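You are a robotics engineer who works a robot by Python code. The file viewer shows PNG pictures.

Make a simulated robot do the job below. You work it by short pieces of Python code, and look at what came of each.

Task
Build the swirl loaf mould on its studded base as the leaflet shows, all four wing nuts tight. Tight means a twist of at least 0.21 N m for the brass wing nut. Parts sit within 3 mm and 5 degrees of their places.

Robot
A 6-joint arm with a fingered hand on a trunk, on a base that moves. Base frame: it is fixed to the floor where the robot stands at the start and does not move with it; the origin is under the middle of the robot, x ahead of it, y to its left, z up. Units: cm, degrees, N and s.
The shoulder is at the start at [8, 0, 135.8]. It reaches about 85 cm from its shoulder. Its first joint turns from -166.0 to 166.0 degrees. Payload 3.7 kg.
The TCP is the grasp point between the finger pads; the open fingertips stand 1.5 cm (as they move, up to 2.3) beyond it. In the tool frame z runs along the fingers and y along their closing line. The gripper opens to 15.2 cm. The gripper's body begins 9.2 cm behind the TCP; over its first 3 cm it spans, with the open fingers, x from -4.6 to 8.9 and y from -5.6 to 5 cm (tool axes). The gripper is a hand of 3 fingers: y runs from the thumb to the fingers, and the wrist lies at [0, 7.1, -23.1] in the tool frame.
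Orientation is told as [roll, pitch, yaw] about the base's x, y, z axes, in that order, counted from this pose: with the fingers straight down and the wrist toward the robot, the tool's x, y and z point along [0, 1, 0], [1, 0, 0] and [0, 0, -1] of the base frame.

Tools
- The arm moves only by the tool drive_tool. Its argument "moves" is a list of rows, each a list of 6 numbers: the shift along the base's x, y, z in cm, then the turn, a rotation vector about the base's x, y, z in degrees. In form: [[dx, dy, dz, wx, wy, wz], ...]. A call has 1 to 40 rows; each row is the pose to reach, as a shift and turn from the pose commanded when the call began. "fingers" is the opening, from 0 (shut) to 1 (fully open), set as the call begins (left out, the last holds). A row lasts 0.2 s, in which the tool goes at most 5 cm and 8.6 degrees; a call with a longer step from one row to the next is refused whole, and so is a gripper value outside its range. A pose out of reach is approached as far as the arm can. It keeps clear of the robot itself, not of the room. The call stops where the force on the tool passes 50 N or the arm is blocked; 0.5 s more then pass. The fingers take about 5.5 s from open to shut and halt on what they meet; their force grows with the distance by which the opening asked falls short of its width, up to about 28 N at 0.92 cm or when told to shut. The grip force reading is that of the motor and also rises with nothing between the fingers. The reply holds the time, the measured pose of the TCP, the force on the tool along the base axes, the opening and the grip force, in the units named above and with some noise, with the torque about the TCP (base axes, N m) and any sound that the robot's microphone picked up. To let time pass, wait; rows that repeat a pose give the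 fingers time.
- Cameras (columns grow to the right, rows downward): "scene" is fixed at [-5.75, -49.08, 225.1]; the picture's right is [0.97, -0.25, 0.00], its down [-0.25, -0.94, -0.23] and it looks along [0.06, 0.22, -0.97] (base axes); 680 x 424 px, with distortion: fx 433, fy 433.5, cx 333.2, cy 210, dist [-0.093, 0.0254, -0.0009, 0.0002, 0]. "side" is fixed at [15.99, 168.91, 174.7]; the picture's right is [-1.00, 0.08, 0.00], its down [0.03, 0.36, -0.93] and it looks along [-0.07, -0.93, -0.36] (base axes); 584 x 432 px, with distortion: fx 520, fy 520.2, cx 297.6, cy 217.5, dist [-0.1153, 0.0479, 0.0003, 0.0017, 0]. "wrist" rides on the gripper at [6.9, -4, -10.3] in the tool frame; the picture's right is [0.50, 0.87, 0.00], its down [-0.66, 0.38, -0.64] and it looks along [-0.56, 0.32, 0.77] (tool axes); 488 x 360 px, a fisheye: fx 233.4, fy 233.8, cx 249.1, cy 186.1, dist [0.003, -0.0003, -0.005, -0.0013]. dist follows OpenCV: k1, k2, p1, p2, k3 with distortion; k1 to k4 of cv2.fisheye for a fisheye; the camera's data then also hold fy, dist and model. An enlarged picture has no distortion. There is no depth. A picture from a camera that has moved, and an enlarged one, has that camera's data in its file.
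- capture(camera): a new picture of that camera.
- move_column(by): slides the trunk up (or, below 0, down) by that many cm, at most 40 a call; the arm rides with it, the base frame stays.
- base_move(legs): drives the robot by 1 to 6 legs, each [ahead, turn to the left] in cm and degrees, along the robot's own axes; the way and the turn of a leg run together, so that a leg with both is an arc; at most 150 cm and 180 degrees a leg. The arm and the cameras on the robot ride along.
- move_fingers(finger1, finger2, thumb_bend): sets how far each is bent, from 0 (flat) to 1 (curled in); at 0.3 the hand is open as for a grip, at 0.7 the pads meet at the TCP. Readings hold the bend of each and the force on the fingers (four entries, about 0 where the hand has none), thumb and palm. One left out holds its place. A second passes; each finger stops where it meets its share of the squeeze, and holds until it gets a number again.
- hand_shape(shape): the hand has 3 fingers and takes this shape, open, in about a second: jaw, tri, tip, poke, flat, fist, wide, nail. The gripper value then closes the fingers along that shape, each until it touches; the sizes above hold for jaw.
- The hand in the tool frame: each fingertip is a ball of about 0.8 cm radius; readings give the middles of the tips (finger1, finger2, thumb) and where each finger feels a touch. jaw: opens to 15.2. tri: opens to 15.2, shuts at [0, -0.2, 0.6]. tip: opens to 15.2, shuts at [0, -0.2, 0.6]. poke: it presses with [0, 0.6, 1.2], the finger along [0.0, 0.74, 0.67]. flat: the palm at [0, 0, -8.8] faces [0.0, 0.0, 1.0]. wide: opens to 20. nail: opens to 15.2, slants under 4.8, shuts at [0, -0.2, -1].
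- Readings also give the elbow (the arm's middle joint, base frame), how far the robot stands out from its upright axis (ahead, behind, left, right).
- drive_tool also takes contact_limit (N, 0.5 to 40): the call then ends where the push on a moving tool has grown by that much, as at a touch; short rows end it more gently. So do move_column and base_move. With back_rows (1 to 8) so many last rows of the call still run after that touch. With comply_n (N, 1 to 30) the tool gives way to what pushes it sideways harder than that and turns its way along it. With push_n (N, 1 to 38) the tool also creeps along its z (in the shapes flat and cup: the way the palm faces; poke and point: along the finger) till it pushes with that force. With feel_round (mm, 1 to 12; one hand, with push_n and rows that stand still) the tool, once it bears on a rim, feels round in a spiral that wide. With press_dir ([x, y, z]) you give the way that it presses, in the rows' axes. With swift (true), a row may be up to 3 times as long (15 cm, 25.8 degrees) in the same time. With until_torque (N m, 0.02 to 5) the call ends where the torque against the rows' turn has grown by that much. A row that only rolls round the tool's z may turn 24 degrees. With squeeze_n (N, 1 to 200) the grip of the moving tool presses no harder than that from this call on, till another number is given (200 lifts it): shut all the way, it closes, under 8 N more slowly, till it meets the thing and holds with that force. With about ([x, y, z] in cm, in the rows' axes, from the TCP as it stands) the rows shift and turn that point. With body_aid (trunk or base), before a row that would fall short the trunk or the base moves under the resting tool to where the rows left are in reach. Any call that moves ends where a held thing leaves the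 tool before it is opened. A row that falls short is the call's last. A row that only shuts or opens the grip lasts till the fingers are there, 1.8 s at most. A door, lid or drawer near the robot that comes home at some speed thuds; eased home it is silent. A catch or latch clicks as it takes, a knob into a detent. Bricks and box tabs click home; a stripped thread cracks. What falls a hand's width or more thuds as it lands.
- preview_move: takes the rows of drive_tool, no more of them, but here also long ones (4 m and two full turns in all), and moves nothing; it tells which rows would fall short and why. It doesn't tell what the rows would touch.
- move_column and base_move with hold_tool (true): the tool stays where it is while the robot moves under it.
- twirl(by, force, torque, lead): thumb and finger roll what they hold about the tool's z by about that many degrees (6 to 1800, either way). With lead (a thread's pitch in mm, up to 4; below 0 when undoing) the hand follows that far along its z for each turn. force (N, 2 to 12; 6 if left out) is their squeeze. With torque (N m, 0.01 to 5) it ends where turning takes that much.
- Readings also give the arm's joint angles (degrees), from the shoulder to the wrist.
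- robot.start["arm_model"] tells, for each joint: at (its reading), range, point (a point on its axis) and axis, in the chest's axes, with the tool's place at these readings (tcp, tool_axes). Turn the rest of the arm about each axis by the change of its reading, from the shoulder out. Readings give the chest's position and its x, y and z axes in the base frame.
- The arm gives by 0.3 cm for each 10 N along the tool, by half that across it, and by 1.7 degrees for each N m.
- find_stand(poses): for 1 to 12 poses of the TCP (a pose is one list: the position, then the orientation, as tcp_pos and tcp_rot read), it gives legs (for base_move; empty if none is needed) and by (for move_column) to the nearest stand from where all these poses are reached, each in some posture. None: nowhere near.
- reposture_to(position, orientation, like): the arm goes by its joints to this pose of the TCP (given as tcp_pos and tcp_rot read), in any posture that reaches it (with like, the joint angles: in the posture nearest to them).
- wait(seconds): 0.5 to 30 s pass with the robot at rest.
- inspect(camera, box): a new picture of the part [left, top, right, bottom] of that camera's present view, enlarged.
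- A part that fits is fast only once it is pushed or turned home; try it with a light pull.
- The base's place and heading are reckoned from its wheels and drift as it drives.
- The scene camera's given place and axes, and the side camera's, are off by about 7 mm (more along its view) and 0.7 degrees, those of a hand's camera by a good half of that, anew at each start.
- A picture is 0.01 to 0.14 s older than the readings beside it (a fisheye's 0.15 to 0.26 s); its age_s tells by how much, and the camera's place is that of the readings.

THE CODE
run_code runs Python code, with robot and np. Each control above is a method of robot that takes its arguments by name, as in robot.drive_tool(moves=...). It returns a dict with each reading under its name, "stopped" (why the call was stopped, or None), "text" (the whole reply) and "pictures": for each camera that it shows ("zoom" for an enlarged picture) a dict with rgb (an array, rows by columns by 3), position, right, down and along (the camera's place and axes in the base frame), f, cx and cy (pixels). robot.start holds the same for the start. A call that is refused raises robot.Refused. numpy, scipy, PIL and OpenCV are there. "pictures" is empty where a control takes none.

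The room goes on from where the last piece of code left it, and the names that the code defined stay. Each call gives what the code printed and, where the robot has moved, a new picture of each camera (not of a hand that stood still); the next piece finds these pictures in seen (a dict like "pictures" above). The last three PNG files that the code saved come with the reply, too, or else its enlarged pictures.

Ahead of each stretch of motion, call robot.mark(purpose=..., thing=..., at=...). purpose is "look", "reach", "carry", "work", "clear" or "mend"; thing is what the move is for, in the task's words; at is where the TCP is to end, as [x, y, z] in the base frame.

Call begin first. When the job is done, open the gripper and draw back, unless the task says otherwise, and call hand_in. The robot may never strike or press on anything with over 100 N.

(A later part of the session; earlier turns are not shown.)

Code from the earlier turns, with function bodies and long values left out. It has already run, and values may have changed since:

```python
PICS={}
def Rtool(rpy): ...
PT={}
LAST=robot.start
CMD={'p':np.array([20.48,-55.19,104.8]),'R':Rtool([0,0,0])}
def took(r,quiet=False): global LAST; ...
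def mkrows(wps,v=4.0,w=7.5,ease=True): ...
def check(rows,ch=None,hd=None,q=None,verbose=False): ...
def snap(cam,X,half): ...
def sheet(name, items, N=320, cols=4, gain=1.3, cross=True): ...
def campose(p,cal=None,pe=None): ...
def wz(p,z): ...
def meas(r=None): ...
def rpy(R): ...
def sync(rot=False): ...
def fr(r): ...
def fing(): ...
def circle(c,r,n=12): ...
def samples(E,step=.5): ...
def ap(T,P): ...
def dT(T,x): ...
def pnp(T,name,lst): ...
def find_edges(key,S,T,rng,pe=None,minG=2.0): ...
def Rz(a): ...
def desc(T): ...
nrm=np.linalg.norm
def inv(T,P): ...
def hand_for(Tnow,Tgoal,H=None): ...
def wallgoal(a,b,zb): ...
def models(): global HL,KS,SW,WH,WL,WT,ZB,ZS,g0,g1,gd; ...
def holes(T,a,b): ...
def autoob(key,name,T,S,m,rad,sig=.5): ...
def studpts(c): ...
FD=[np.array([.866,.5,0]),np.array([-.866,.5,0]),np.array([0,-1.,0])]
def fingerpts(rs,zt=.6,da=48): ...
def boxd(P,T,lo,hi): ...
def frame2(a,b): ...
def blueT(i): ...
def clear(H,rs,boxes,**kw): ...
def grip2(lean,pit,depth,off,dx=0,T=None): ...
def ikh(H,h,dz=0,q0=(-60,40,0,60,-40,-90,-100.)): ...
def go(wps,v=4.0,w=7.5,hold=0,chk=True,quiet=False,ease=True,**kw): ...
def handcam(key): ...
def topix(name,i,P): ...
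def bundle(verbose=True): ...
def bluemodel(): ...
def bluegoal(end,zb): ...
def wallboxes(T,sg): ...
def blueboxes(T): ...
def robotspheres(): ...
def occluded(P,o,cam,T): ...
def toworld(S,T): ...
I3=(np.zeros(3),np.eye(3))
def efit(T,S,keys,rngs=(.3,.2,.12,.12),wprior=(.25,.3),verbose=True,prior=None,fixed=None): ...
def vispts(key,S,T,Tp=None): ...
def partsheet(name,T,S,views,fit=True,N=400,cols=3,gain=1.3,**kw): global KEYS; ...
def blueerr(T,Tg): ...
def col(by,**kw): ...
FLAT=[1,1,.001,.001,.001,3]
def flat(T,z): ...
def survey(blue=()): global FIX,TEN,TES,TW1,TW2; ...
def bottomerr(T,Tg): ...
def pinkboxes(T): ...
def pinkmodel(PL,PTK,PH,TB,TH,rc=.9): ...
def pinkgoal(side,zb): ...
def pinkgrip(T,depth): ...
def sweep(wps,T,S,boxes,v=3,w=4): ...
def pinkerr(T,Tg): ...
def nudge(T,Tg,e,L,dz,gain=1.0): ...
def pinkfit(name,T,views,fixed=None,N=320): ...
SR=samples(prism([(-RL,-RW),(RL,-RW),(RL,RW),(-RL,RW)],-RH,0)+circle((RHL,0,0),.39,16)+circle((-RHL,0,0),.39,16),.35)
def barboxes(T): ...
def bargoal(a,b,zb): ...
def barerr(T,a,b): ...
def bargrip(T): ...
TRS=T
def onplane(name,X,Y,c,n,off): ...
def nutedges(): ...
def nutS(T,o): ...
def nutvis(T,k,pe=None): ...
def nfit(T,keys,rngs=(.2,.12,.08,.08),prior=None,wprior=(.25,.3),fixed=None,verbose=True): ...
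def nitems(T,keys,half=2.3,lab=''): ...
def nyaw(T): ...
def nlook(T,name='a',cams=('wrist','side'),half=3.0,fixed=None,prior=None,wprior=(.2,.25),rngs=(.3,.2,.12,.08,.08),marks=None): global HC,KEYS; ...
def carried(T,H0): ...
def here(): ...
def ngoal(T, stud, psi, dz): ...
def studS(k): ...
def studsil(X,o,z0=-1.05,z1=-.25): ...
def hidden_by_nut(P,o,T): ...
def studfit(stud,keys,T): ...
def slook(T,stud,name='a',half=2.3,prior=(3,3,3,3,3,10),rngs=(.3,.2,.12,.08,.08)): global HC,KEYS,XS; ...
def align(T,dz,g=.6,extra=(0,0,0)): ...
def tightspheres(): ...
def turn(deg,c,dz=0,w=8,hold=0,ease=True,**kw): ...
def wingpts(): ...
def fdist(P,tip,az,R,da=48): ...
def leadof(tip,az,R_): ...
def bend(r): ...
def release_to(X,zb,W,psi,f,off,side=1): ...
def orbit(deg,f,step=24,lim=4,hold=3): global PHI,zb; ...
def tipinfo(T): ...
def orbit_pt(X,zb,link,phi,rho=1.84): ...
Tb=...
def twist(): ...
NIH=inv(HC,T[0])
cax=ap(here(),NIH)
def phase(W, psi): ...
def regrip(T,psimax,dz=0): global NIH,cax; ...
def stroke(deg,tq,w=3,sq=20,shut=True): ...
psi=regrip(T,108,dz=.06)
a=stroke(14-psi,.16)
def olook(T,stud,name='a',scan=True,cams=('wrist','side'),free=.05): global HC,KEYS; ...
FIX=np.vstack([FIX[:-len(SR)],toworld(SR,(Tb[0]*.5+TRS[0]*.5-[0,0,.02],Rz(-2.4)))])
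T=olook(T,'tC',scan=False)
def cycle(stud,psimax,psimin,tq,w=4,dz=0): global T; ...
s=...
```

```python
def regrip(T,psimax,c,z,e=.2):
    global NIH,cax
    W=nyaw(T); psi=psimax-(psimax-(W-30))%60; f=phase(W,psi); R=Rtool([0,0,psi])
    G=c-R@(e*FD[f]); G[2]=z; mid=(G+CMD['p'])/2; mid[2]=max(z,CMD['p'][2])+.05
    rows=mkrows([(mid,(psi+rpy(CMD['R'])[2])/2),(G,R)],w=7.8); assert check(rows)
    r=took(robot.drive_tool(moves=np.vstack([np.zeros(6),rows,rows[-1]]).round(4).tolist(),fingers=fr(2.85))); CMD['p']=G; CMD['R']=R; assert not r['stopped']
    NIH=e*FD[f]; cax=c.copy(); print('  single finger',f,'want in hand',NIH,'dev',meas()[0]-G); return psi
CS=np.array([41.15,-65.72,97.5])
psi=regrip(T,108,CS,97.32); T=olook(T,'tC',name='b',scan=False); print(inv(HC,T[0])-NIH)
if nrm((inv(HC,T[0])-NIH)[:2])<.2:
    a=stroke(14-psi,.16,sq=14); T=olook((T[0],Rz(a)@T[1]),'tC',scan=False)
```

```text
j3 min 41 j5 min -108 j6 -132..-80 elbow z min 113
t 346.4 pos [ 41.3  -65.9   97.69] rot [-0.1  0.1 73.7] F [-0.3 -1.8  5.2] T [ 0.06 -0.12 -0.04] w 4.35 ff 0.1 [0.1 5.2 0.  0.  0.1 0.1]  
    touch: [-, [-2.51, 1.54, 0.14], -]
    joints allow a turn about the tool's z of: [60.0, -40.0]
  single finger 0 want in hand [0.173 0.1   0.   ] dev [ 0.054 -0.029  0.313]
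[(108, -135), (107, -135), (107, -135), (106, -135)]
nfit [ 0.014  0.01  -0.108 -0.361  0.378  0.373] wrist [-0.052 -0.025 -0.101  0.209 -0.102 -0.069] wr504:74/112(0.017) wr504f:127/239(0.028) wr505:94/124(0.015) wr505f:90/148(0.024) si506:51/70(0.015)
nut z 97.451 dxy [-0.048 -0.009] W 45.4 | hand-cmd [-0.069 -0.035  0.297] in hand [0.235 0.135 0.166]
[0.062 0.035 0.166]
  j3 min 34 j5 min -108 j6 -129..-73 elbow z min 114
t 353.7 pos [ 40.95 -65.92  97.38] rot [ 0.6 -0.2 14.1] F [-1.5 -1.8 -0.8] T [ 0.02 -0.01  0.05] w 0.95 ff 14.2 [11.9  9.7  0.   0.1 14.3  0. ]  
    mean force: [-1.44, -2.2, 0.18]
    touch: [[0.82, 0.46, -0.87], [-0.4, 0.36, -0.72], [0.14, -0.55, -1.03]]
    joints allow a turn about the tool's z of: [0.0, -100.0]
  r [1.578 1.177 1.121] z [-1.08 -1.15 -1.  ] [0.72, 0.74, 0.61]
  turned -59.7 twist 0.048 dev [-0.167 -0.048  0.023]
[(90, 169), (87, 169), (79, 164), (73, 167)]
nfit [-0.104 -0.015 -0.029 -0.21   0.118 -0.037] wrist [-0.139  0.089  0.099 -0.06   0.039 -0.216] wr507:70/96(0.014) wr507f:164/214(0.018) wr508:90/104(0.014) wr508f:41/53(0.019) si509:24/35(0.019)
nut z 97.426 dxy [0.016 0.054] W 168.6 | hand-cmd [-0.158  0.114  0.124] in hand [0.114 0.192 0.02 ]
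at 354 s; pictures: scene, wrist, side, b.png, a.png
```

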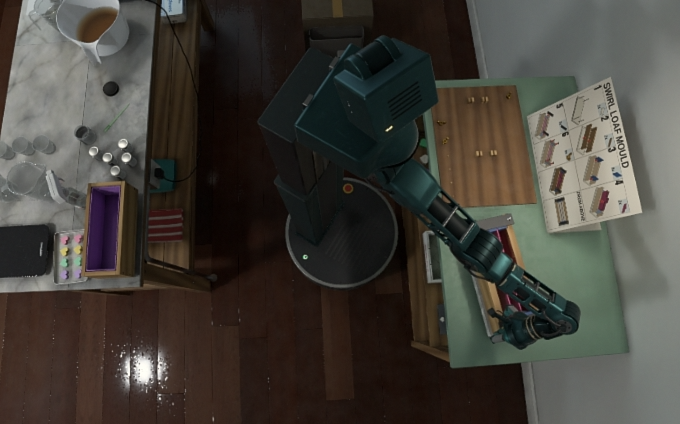

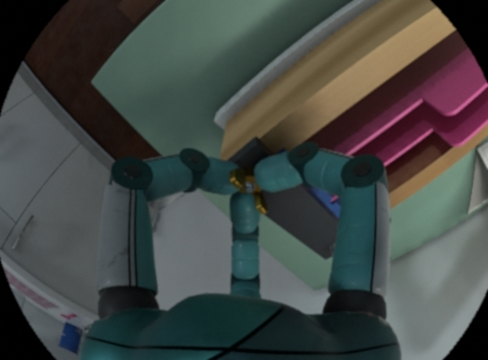

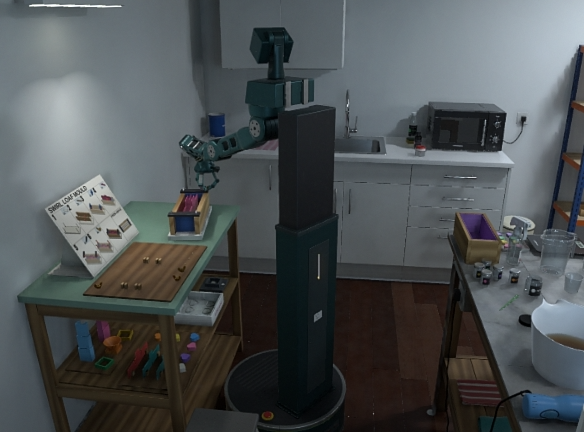

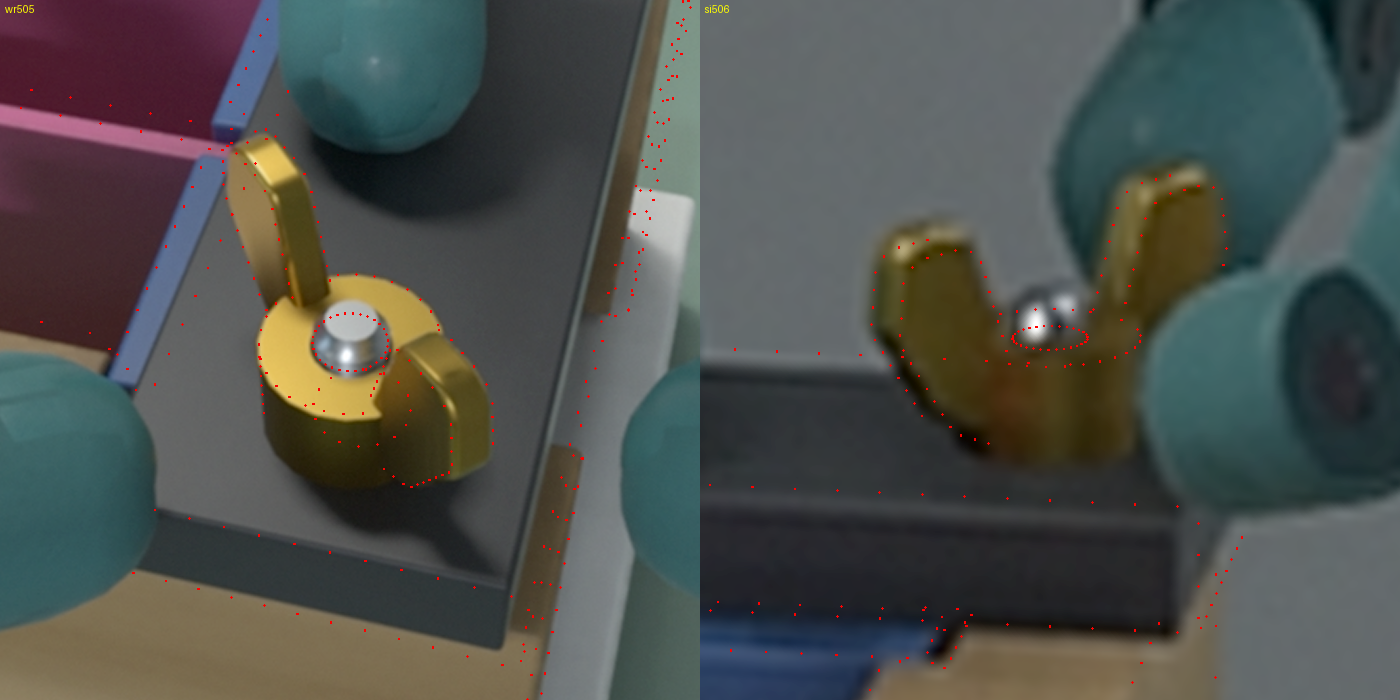

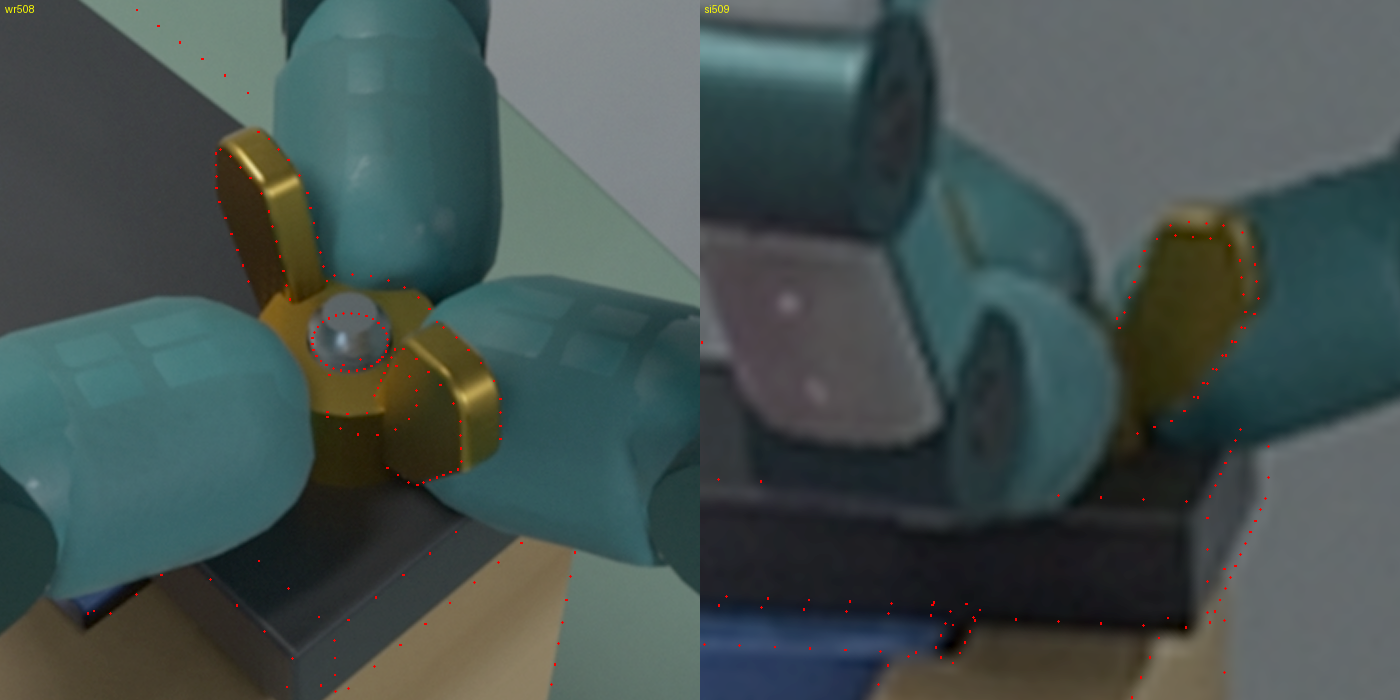

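```python
MC=np.array([46.9,-50.6,96.5]); SM=FIX.copy(); SM[:,:3]-=MC; SMW=SM[:-2*len(SR)]
TM=partsheet('b',(MC,np.eye(3)),SMW,[('scene',PT['tA']-MC,5),('scene',PT['tB']-MC,5),('scene',PT['tC']-MC+[0,4,-3],6),('side',PT['tA']-MC-[0,0,4],6),('side',PT['tB']-MC-[0,0,4],6),('side',PT['tD']-MC-[0,0,2],5)],rngs=(.5,.3,.2,.12,.1),prior=FLAT,N=520)
print(TM[0]-MC,{k:(ap(TM,PT[k]-MC)-PT[k]).round(2) for k in('tA','tB','tC','tD')})
```

```text
efit [ 0.018  0.014 -0.001  0.    -0.    -0.065] wrist [0. 0. 0. 0. 0. 0.] sc510:126/150(0.013) sc511:128/152(0.015) sc512:68/72(0.008) si513:705/822(0.014) si514:658/822(0.016) si515:639/710(0.010)
pos [ 46.918 -50.586  96.499] roll 0.00 pitch -0.00 yaw -0.07
[ 0.018  0.014 -0.001] {'tA': array([ 0.04,  0.02, -0.  ]), 'tB': array([ 0.04,  0.01, -0.  ]), 'tC': array([ 0.  ,  0.02, -0.  ]), 'tD': array([ 0.  ,  0.01, -0.  ])}
at 354 s; pictures: b.png
```

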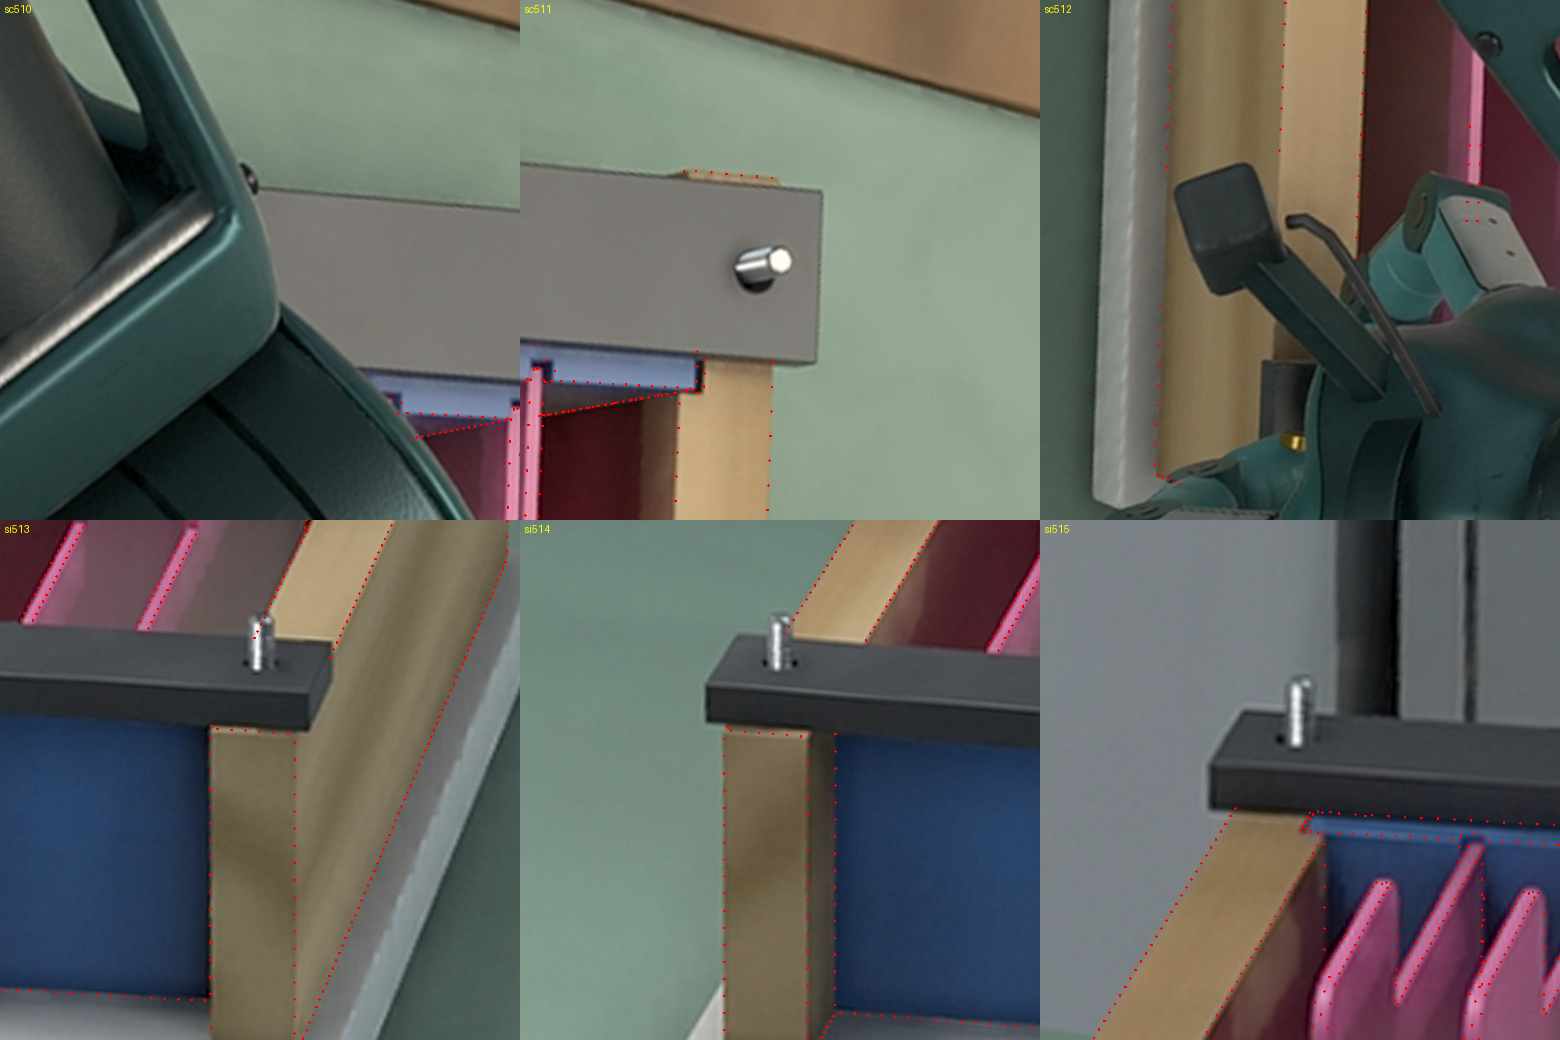

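```python
FIXALL=FIX.copy(); FIX=FIX[:-2*len(SR)]
def regrip(T,psimax,c,z,e=.2):
    global NIH,cax
    W=nyaw(T); psi=psimax-(psimax-(W-30))%60; f=phase(W,psi); R=Rtool([0,0,psi])
    G=c-R@(e*FD[f]); G[2]=z+.3; up=np.array([0,0,z+.3-CMD['p'][2],0,0,0])
    rows=mkrows([(G,R)],w=7.8); rows[:,2]=up[2]; assert check(rows)
    r=took(robot.drive_tool(moves=np.vstack([up*0,up*0,up*0,up*.5,up,up,rows,rows[-1]]).round(4).tolist(),fingers=fr(2.65))); CMD['p']=G; CMD['R']=R; assert not r['stopped']
    NIH=e*FD[f]; cax=c.copy(); fing(); print('  single finger',f,'want in hand',NIH,'dev',meas()[0]-G); return psi
def stroke(deg,tq,w=3,sq=14,shut=True,d0=(0,0,0),hold=2):
    p0,R0=here(); p1=p0+np.array(d0); n=int(np.ceil(abs(deg)/w)); A=np.arange(1,n+1)*deg/n
    rows=np.array([np.r_[cax+Rz(a)@(p1-cax)-p0,0,0,a] for a in A]); assert check(rows)
    kw=dict(fingers=0,squeeze_n=sq) if shut else {}
    if tq: kw['until_torque']=tq
    r=took(robot.drive_tool(moves=np.vstack([np.r_[d0,0,0,0]]*(7*shut)+[rows]+[rows[-1]]*hold).round(4).tolist(),**kw))
    a=deg if not r['stopped'] else (rpy(meas()[1])[2]-rpy(R0)[2]+180)%360-180
    CMD['p']=cax+Rz(a)@(p1-cax); CMD['R']=Rz(a)@R0; fing(); print('  turned %.1f twist %.3f'%(a,twist()),'dev',meas()[0]-CMD['p']); return a
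T=(np.r_[T[0][:2],97.53],T[1]); T=olook(T,'tC',name='b',scan=False)
psi=regrip(T,108,CS,97.34); a=stroke(14-psi,.16,d0=(0,0,-.3)); T=olook((T[0],Rz(a)@T[1]),'tC',scan=False)
```

```text
[(93, 168), (90, 168), (88, 169), (72, 164)]
nfit [-0.073 -0.141 -0.045 -0.336  0.132  0.102] wrist [-0.122 -0.109  0.026  0.064 -0.082 -0.004] wr516:72/94(0.015) wr516f:149/164(0.013) wr517:91/110(0.016) wr517f:20/24(0.015) si518:31/40(0.019)
nut z 97.469 dxy [ 0.007 -0.036] W 168.6 | hand-cmd [-0.094 -0.038  0.05 ] in hand [ 0.193  0.138 -0.097]
  j3 min 40 j5 min -108 j6 -137..-79 elbow z min 113
t 358.4 pos [ 41.03 -65.33  97.75] rot [ 0.6 -0.1 78.6] F [-0.2  0.3  0.3] T [ 0.   -0.01  0.01] w 3.73 ff 0.0 [0.1 0.  0.  0.  0.1 0.1]  
    joints allow a turn about the tool's z of: [70.0, -30.0]
  r [2.655 2.661 2.681] z [-1.   -0.95 -1.02] [0.65, 0.66, 0.52]
  single finger 2 want in hand [ 0.  -0.2  0. ] dev [-0.173  0.191  0.062]
  j3 min 33 j5 min -107 j6 -134..-73 elbow z min 113
t 366.9 pos [ 41.41 -65.48  97.32] rot [ 0.2  0.5 14.5] F [ 1.3  3.6 -0.1] T [-0.03  0.07  0.16] w 1.09 ff 13.3 [ 7.4 16.9  0.1  0.  14.6  0. ] STOP stopped in row 30: the torque grew by the amount asked; the commanded pose is now the measured one
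    touch: [[0.47, 0.16, -0.72], [-0.99, 0.08, -0.93], [-0.12, -1.01, -0.82]]
    joints allow a turn about the tool's z of: [10.0, -100.0]
    stopped in row 30: the torque grew by the amount asked; the commanded pose is now the measured one
  r [1.124 1.118 1.57 ] z [-1.12 -1.09 -0.94] [0.74, 0.74, 0.58]
  turned -64.1 twist 0.166 dev [ 0.079  0.228 -0.042]
[(78, 104), (68, 107), (54, 108), (50, 108)]
nfit [ 0.098 -0.117 -0.118 -0.106  0.149  2.804] wrist [-0.045 -0.055  0.114  0.088  0.002 -0.095] wr519:38/65(0.027) wr519f:148/169(0.015) wr520:60/86(0.019) wr520f:28/31(0.010) si521:30/38(0.015)
nut z 97.360 dxy [ 0.07  -0.006] W 106.7 | hand-cmd [0.044 0.165 0.077] in hand [-0.13  -0.28   0.058]
at 367 s; pictures: scene, wrist, side, b.png, a.png
```

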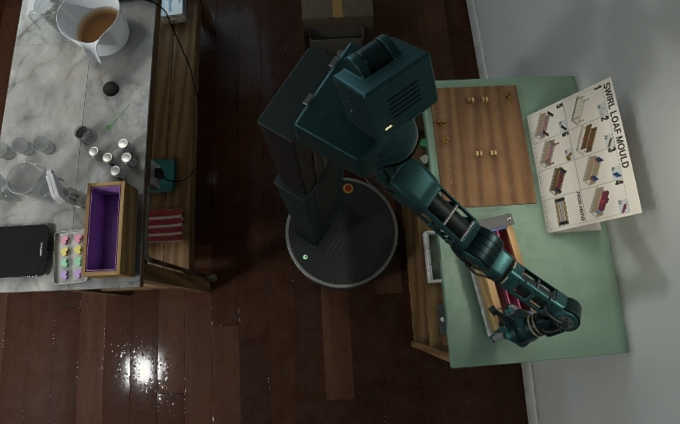

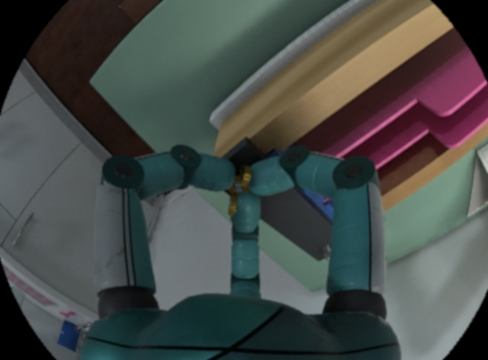

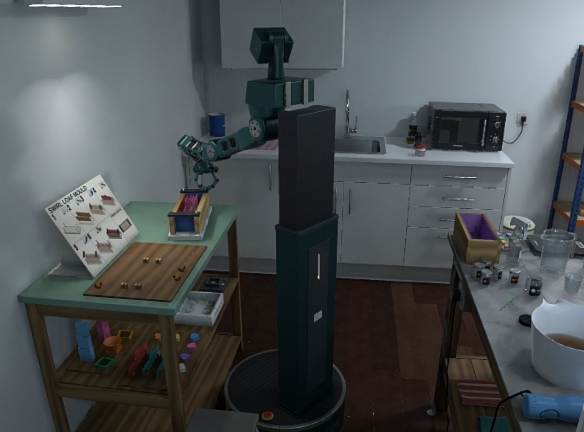

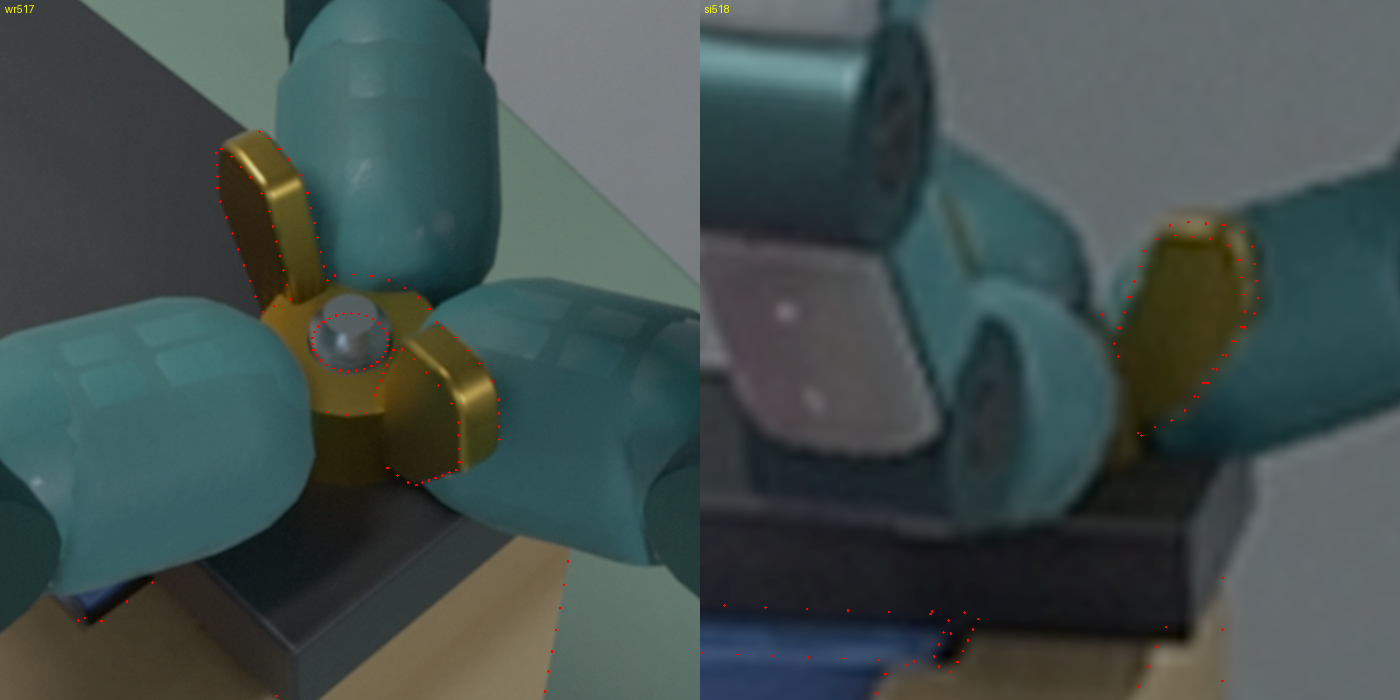

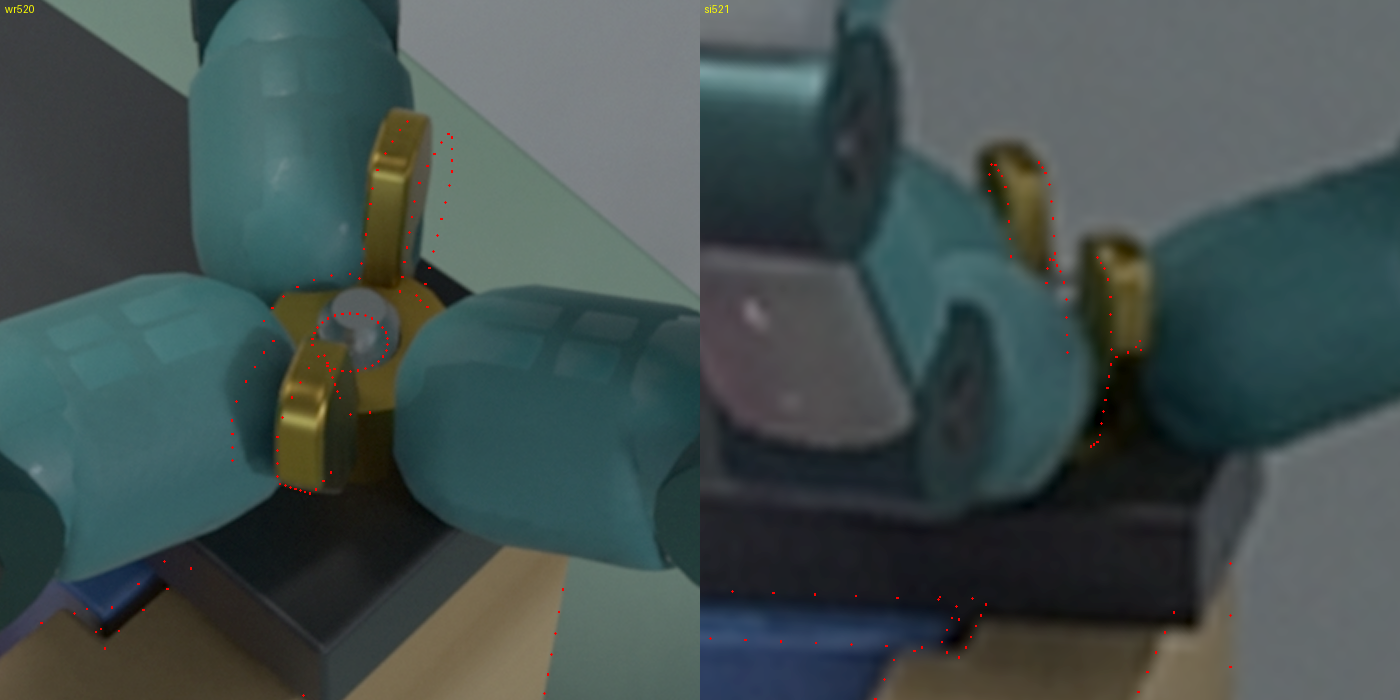

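```python
def olook(T,stud,name='a',scan=True,cams=('wrist','side'),z=None):
    global KEYS,HC
    z0=T[0][2] if z is None else z
    c=np.r_[PT[stud][:2],z0+.6]; kw=snap('wrist',c,8); KEYS=ks=[snap(k,c,3.0) for k in cams]; T0=(np.r_[PT[stud][:2],z0],Rz(nyaw(T)))
    sc=[]; v=np.cross([0,0,1],campose(PICS[kw])[0]-c); v/=nrm(v); u=np.cross([0,0,1],v)
    for w in (range(0,180,10) if scan else nyaw(T)+np.array([-10,0,10,20])):
        for d in ([0*v] if scan else [0*v,.18*v,-.18*v,.2*u,-.2*u]):
            T1=nfit((T0[0]+d,Rz(w)),ks[:1],rngs=(.22,.1,.07),prior=[1,1,.02,.2,.2,15],wprior=(.01,.01),verbose=False); sc.append((nfit.score,nyaw(T1),T1))
    sc.sort(key=lambda a:-a[0]); T1=sc[0][2]; print([(int(a[0]),round(a[1])) for a in sc[:4]])
    T=nfit(T1,[kw]+ks,rngs=(.2,.15,.1,.07),prior=[.5,.5,.5 if z is None else .02,.3,.3,15],wprior=(.3,.3),fixed=FIX)
    it=nitems(T,ks,2.7); it=[a[:4]+(np.vstack([a[4],vispts(a[1],FIX,I3,T)]),) for a in it]
    sheet(name,it,N=700 if len(ks)<3 else 520,cols=3,cross=False); HC=handcam(ks[0])
    print('nut z %.3f'%T[0][2],'dxy',(T[0]-PT[stud])[:2],'W %.1f'%(nyaw(T)%180),'| hand-cmd',HC[0]-CMD['p'],'in hand',inv(HC,T[0])); return T
sync(); T=olook(T,'tC',scan=False,z=97.52); tipinfo(T)
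```

```text
[(94, 116), (94, 116), (93, 116), (85, 116)]
nfit [ 0.015 -0.12   0.001 -0.087  0.04  -0.155] wrist [-0.024 -0.06   0.128  0.051  0.082 -0.029] wr522:53/89(0.021) wr522f:158/170(0.015) wr523:94/106(0.010) wr523f:26/31(0.013) si524:38/62(0.026)
nut z 97.513 dxy [-0.02   0.021] W 115.4 | hand-cmd [-0.021 -0.068  0.129] in hand [-0.072 -0.372 -0.084]
  rho 1.40 phi 63 h 1.04 nut frame [ 0.851 -1.108  1.038]
  rho 1.31 phi -28 h 1.00 nut frame [-1.051 -0.782  0.995]
  rho 1.19 phi -168 h 0.86 nut frame [0.282 1.162 0.862]
at 367 s; pictures: a.png
```

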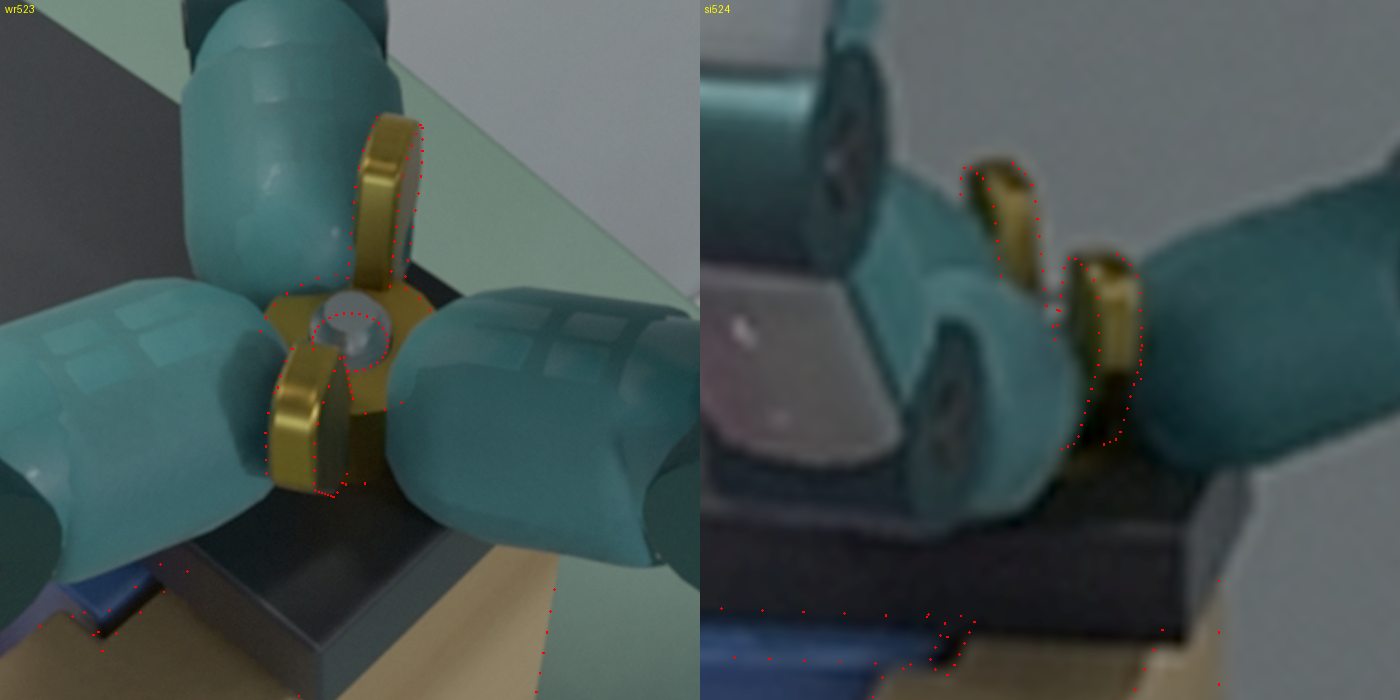

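```python
def gripose(T,psimax,c,e=.2,lag=0):
    W=nyaw(T); psi=psimax-(psimax-(W-30-lag))%60; f=phase(W,psi+lag); R=Rtool([0,0,psi]); v=Rtool([0,0,psi+lag])@(e*FD[f])
    return psi,f,R,c-v,R.T@v
def regrip(T,psimax,c,z,e=.2,lag=0):
    global NIH,cax
    psi,f,R,G,NIH=gripose(T,psimax,c,e,lag); G[2]=z+.25; up=np.array([0,0,z+.25-CMD['p'][2],0,0,0])
    rows=mkrows([(G,R)],w=7.8); rows[:,2]=up[2]; assert check(rows)
    r=took(robot.drive_tool(moves=np.vstack([up*0,up*0,up*.5,up,rows,[rows[-1]]*2]).round(4).tolist(),fingers=fr(2.65))); CMD['p']=G; CMD['R']=R; assert not r['stopped']
    cax=c.copy(); fing(); print('  single finger',f,'want in hand',NIH,'dev',meas()[0]-G); return psi
def centre(T):
    # shift that brings the nut to its wanted place in the hand; the turning axis follows
    global cax
    d=HC[1]@np.r_[(inv(HC,T[0])-NIH)[:2],0]; d[2]=0; cax=CMD['p']+d+CMD['R']@NIH; print('  centre',d); return d
psi=regrip(T,108,CS,97.37,e=.38,lag=11); T=olook(T,'tC',name='b',scan=False,z=97.52); d=centre(T); d[2]=97.37-meas()[0][2]
W0=nyaw(T); a=stroke(-50,.27,w=2,sq=18,d0=d); T=olook((T[0],Rz(a*.5)@T[1]),'tC',scan=False,z=97.52); tipinfo(T); print('nut turned',nyaw(T)-W0)
```

```text
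j3 min 40 j5 min -108 j6 -134..-79 elbow z min 113
t 371.1 pos [ 40.64 -65.95  97.67] rot [ 0.1  0.2 74.2] F [-1.1 -0.1 -1. ] T [0.   0.01 0.  ] w 3.72 ff 0.1 [0.  0.1 0.  0.1 0.  0.1]  
    mean force: [0.24, 0.17, 0.03]
    joints allow a turn about the tool's z of: [70.0, -30.0]
  r [2.622 2.647 2.68 ] z [-0.97 -0.94 -0.97] [0.66, 0.65, 0.52]
  single finger 1 want in hand [-0.287  0.249  0.   ] dev [-0.102 -0.05  -0.009]
[(139, 116), (139, 116), (137, 116), (134, 116)]
nfit [-0.029  0.024  0.002 -0.069 -0.254 -0.229] wrist [-0.054  0.035  0.028 -0.059  0.019  0.   ] wr525:86/135(0.022) wr525f:202/297(0.020) wr526:125/150(0.014) wr526f:89/112(0.012) si527:67/100(0.018)
nut z 97.534 dxy [-0.019  0.023] W 115.9 | hand-cmd [-0.109 -0.103  0.135] in hand [-0.265  0.401  0.219]
  centre [0.02  0.152 0.   ]
  j3 min 48 j5 min -107 j6 -132..-86 elbow z min 113
t 378.7 pos [ 40.39 -65.53  97.38] rot [ 0.3  0.1 40.4] F [-3.   0.8  2.1] T [ 0.02 -0.05  0.13] w 0.65 ff 17.2 [20.4 19.4  0.1  0.  11.3  0.1] STOP stopped in row 26: the torque grew by the amount asked; the commanded pose is now the measured one
    touch: [[0.3, 0.77, -0.59], [-1.07, 0.59, -0.65], [-0.4, -0.12, -0.54]]
    joints allow a turn about the tool's z of: [40.0, -70.0]
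    stopped in row 26: the torque grew by the amount asked; the commanded pose is now the measured one
  r [1.034 1.808 0.86 ] z [-1.   -1.07 -1.05] [0.74, 0.71, 0.91]
  turned -34.1 twist 0.129 dev [-0.384  0.069  0.046]
[(74, 87), (73, 95), (72, 94), (71, 94)]
nfit [-0.005 -0.031  0.007  0.06  -0.057 -0.182] wrist [-0.002 -0.023  0.013 -0.094  0.007  0.006] wr528:37/74(0.029) wr528f:163/217(0.013) wr529:66/95(0.017) wr529f:50/57(0.010) si530:11/25(0.036)
nut z 97.531 dxy [0.155 0.015] W 86.5 | hand-cmd [-0.311 -0.022  0.126] in hand [-0.598  0.477 -0.029]
  rho 1.49 phi 129 h 0.98 nut frame [1.102 1.009 0.977]
  rho 1.06 phi -24 h 1.04 nut frame [-0.372 -0.993  1.035]
  rho 1.45 phi -163 h 1.03 nut frame [-0.511  1.358  1.029]
nut turned -29.460861402924124
at 379 s; pictures: scene, wrist, side, b.png, a.png
```

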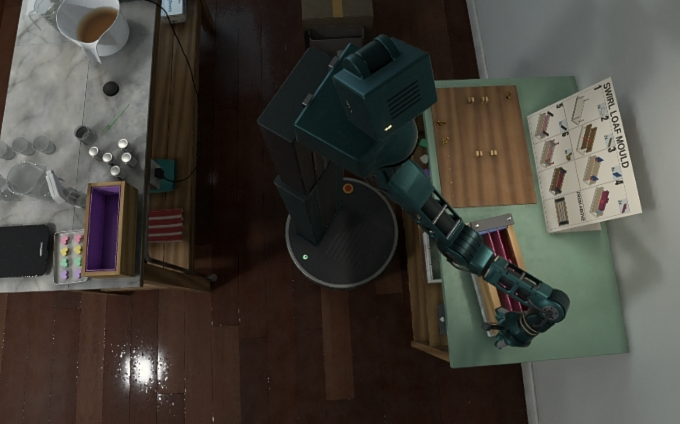

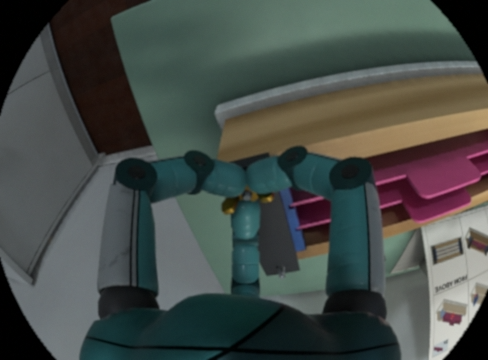

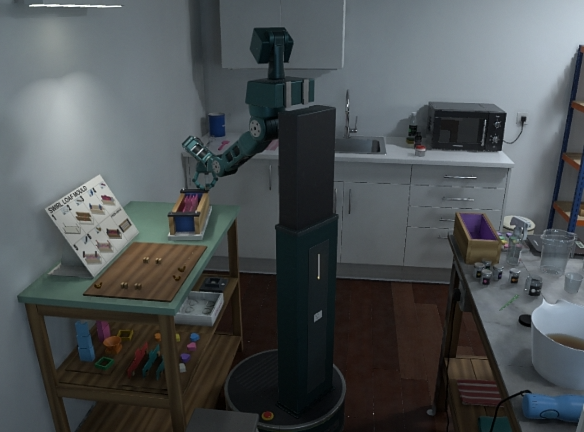

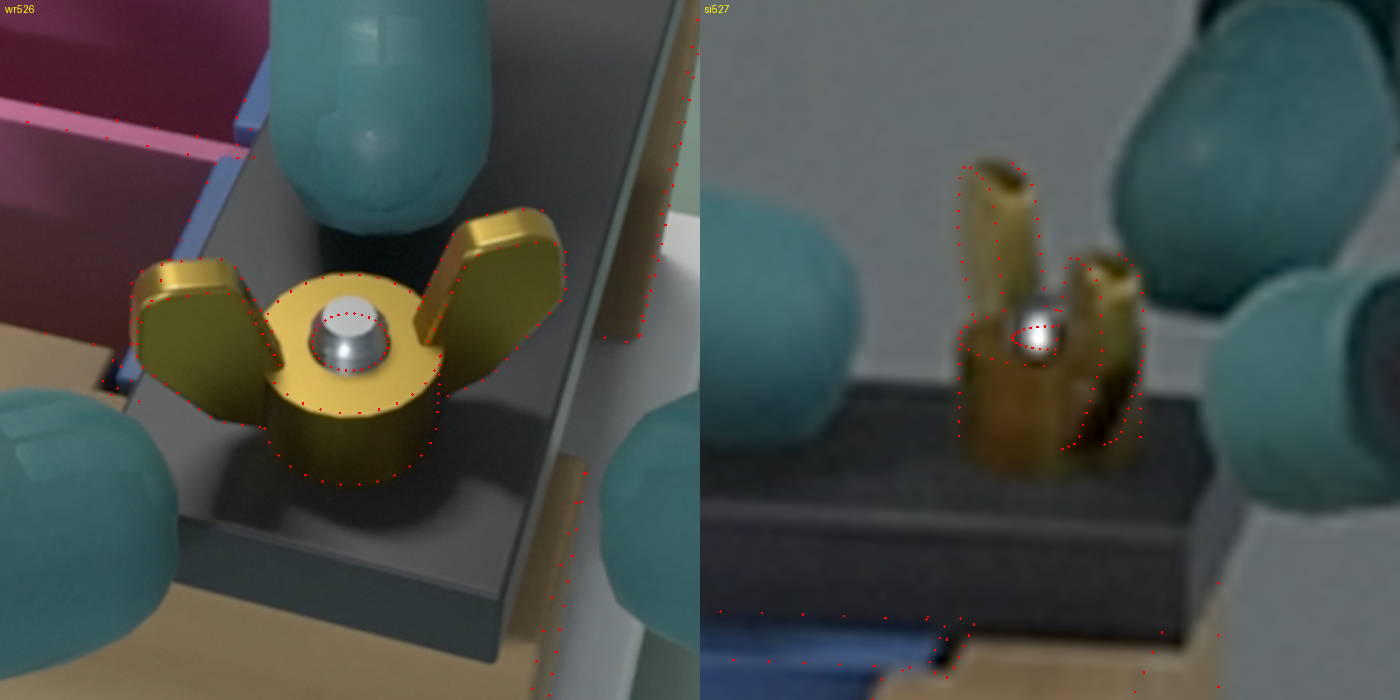

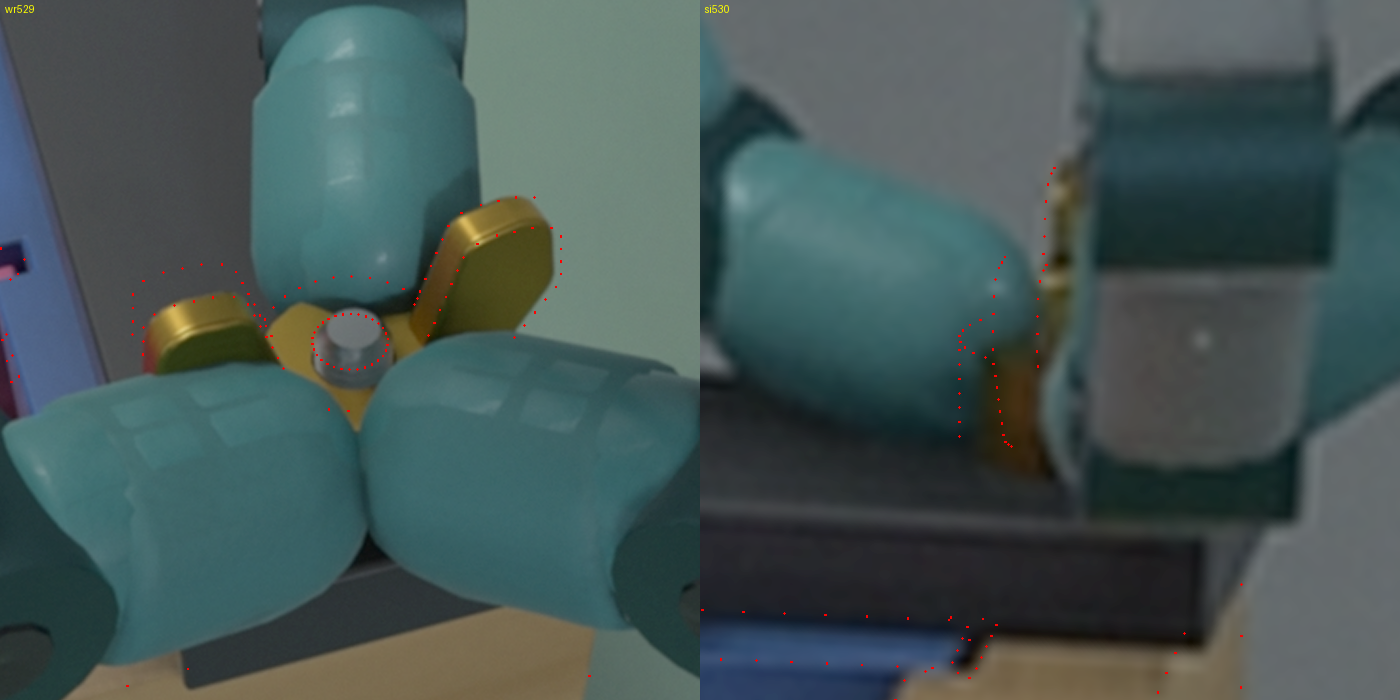

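```python
sync(True); T=olook((T[0],Rz(95)),'tC',name='b',scan=False,z=97.52); W1=nyaw(T); NIH=inv(HC,T[0]); cax=ap(here(),NIH)
a=stroke(-4,None,w=1.3,shut=False,hold=3); tw=[twist()]
took(robot.wait(seconds=.5)); tw.append(twist()); print(tw)
T=olook(T,'tC',scan=False,z=97.52); tipinfo(T); print('nut turned',nyaw(T)-W1)
```

```text
[(73, 87), (72, 95), (72, 95), (72, 95)]
nfit [-0.016 -0.036  0.02  -0.024 -0.056 -0.321] wrist [ 0.    -0.037  0.015 -0.073  0.014  0.041] wr531:45/76(0.024) wr531f:164/215(0.011) wr532:68/95(0.015) wr532f:52/58(0.011) si533:14/24(0.022)
nut z 97.542 dxy [0.146 0.011] W 86.3 | hand-cmd [ 0.077 -0.096  0.08 ] in hand [-0.59   0.469 -0.042]
  j3 min 56 j5 min -103 j6 -101..-98 elbow z min 117
t 380.6 pos [ 40.42 -65.37  97.37] rot [ 0.3  0.1 36.5] F [-2.6 -0.5  2.1] T [ 0.03 -0.11  0.3 ] w 0.71 ff 16.9 [24.  20.8  0.   0.1  9.7  0.1]  
    mean force: [-3.16, -0.43, 1.69]
    touch: [[0.37, 0.82, -0.57], [-1.21, 0.55, -0.62], [-0.43, -0.25, -0.64]]
    joints allow a turn about the tool's z of: [30.0, -70.0]
  r [1.034 1.851 0.86 ] z [-1.   -1.02 -1.05] [0.74, 0.71, 0.91]
  turned -4.0 twist 0.309 dev [ 0.037  0.077 -0.006]
t 381.1 pos [ 40.42 -65.37  97.37] rot [ 0.3  0.  36.5] F [-2.7  0.5  2.1] T [ 0.03 -0.05  0.25] w 0.72 ff 18.0 [24.5 20.8  0.1  0.   8.5  0. ]  
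    mean force: [-3.0, -0.65, 1.89]
    touch: [[0.37, 0.79, -0.62], [-1.16, 0.64, -0.64], [-0.36, -0.17, -0.6]]
[np.float64(0.30930444033030136), np.float64(0.2605936480131628)]
[(74, 93), (72, 93), (72, 93), (68, 101)]
nfit [-0.082 -0.02   0.005  0.436  0.166  0.09 ] wrist [-0.08   0.001  0.028 -0.01   0.002 -0.135] wr534:63/76(0.015) wr534f:165/209(0.012) wr535:68/87(0.014) wr535f:39/42(0.012) si536:7/10(0.025)
nut z 97.519 dxy [-0.011  0.066] W 93.5 | hand-cmd [ 0.037 -0.054  0.068] in hand [-0.51   0.38  -0.029]
  rho 1.41 phi 121 h 0.98 nut frame [1.26  0.657 0.964]
  rho 1.22 phi -24 h 0.99 nut frame [-0.557 -1.08   0.994]
  rho 1.33 phi -165 h 1.02 nut frame [-0.256  1.307  1.023]
nut turned 7.2100682950147785
at 381 s; pictures: scene, wrist, side, b.png, a.png
```

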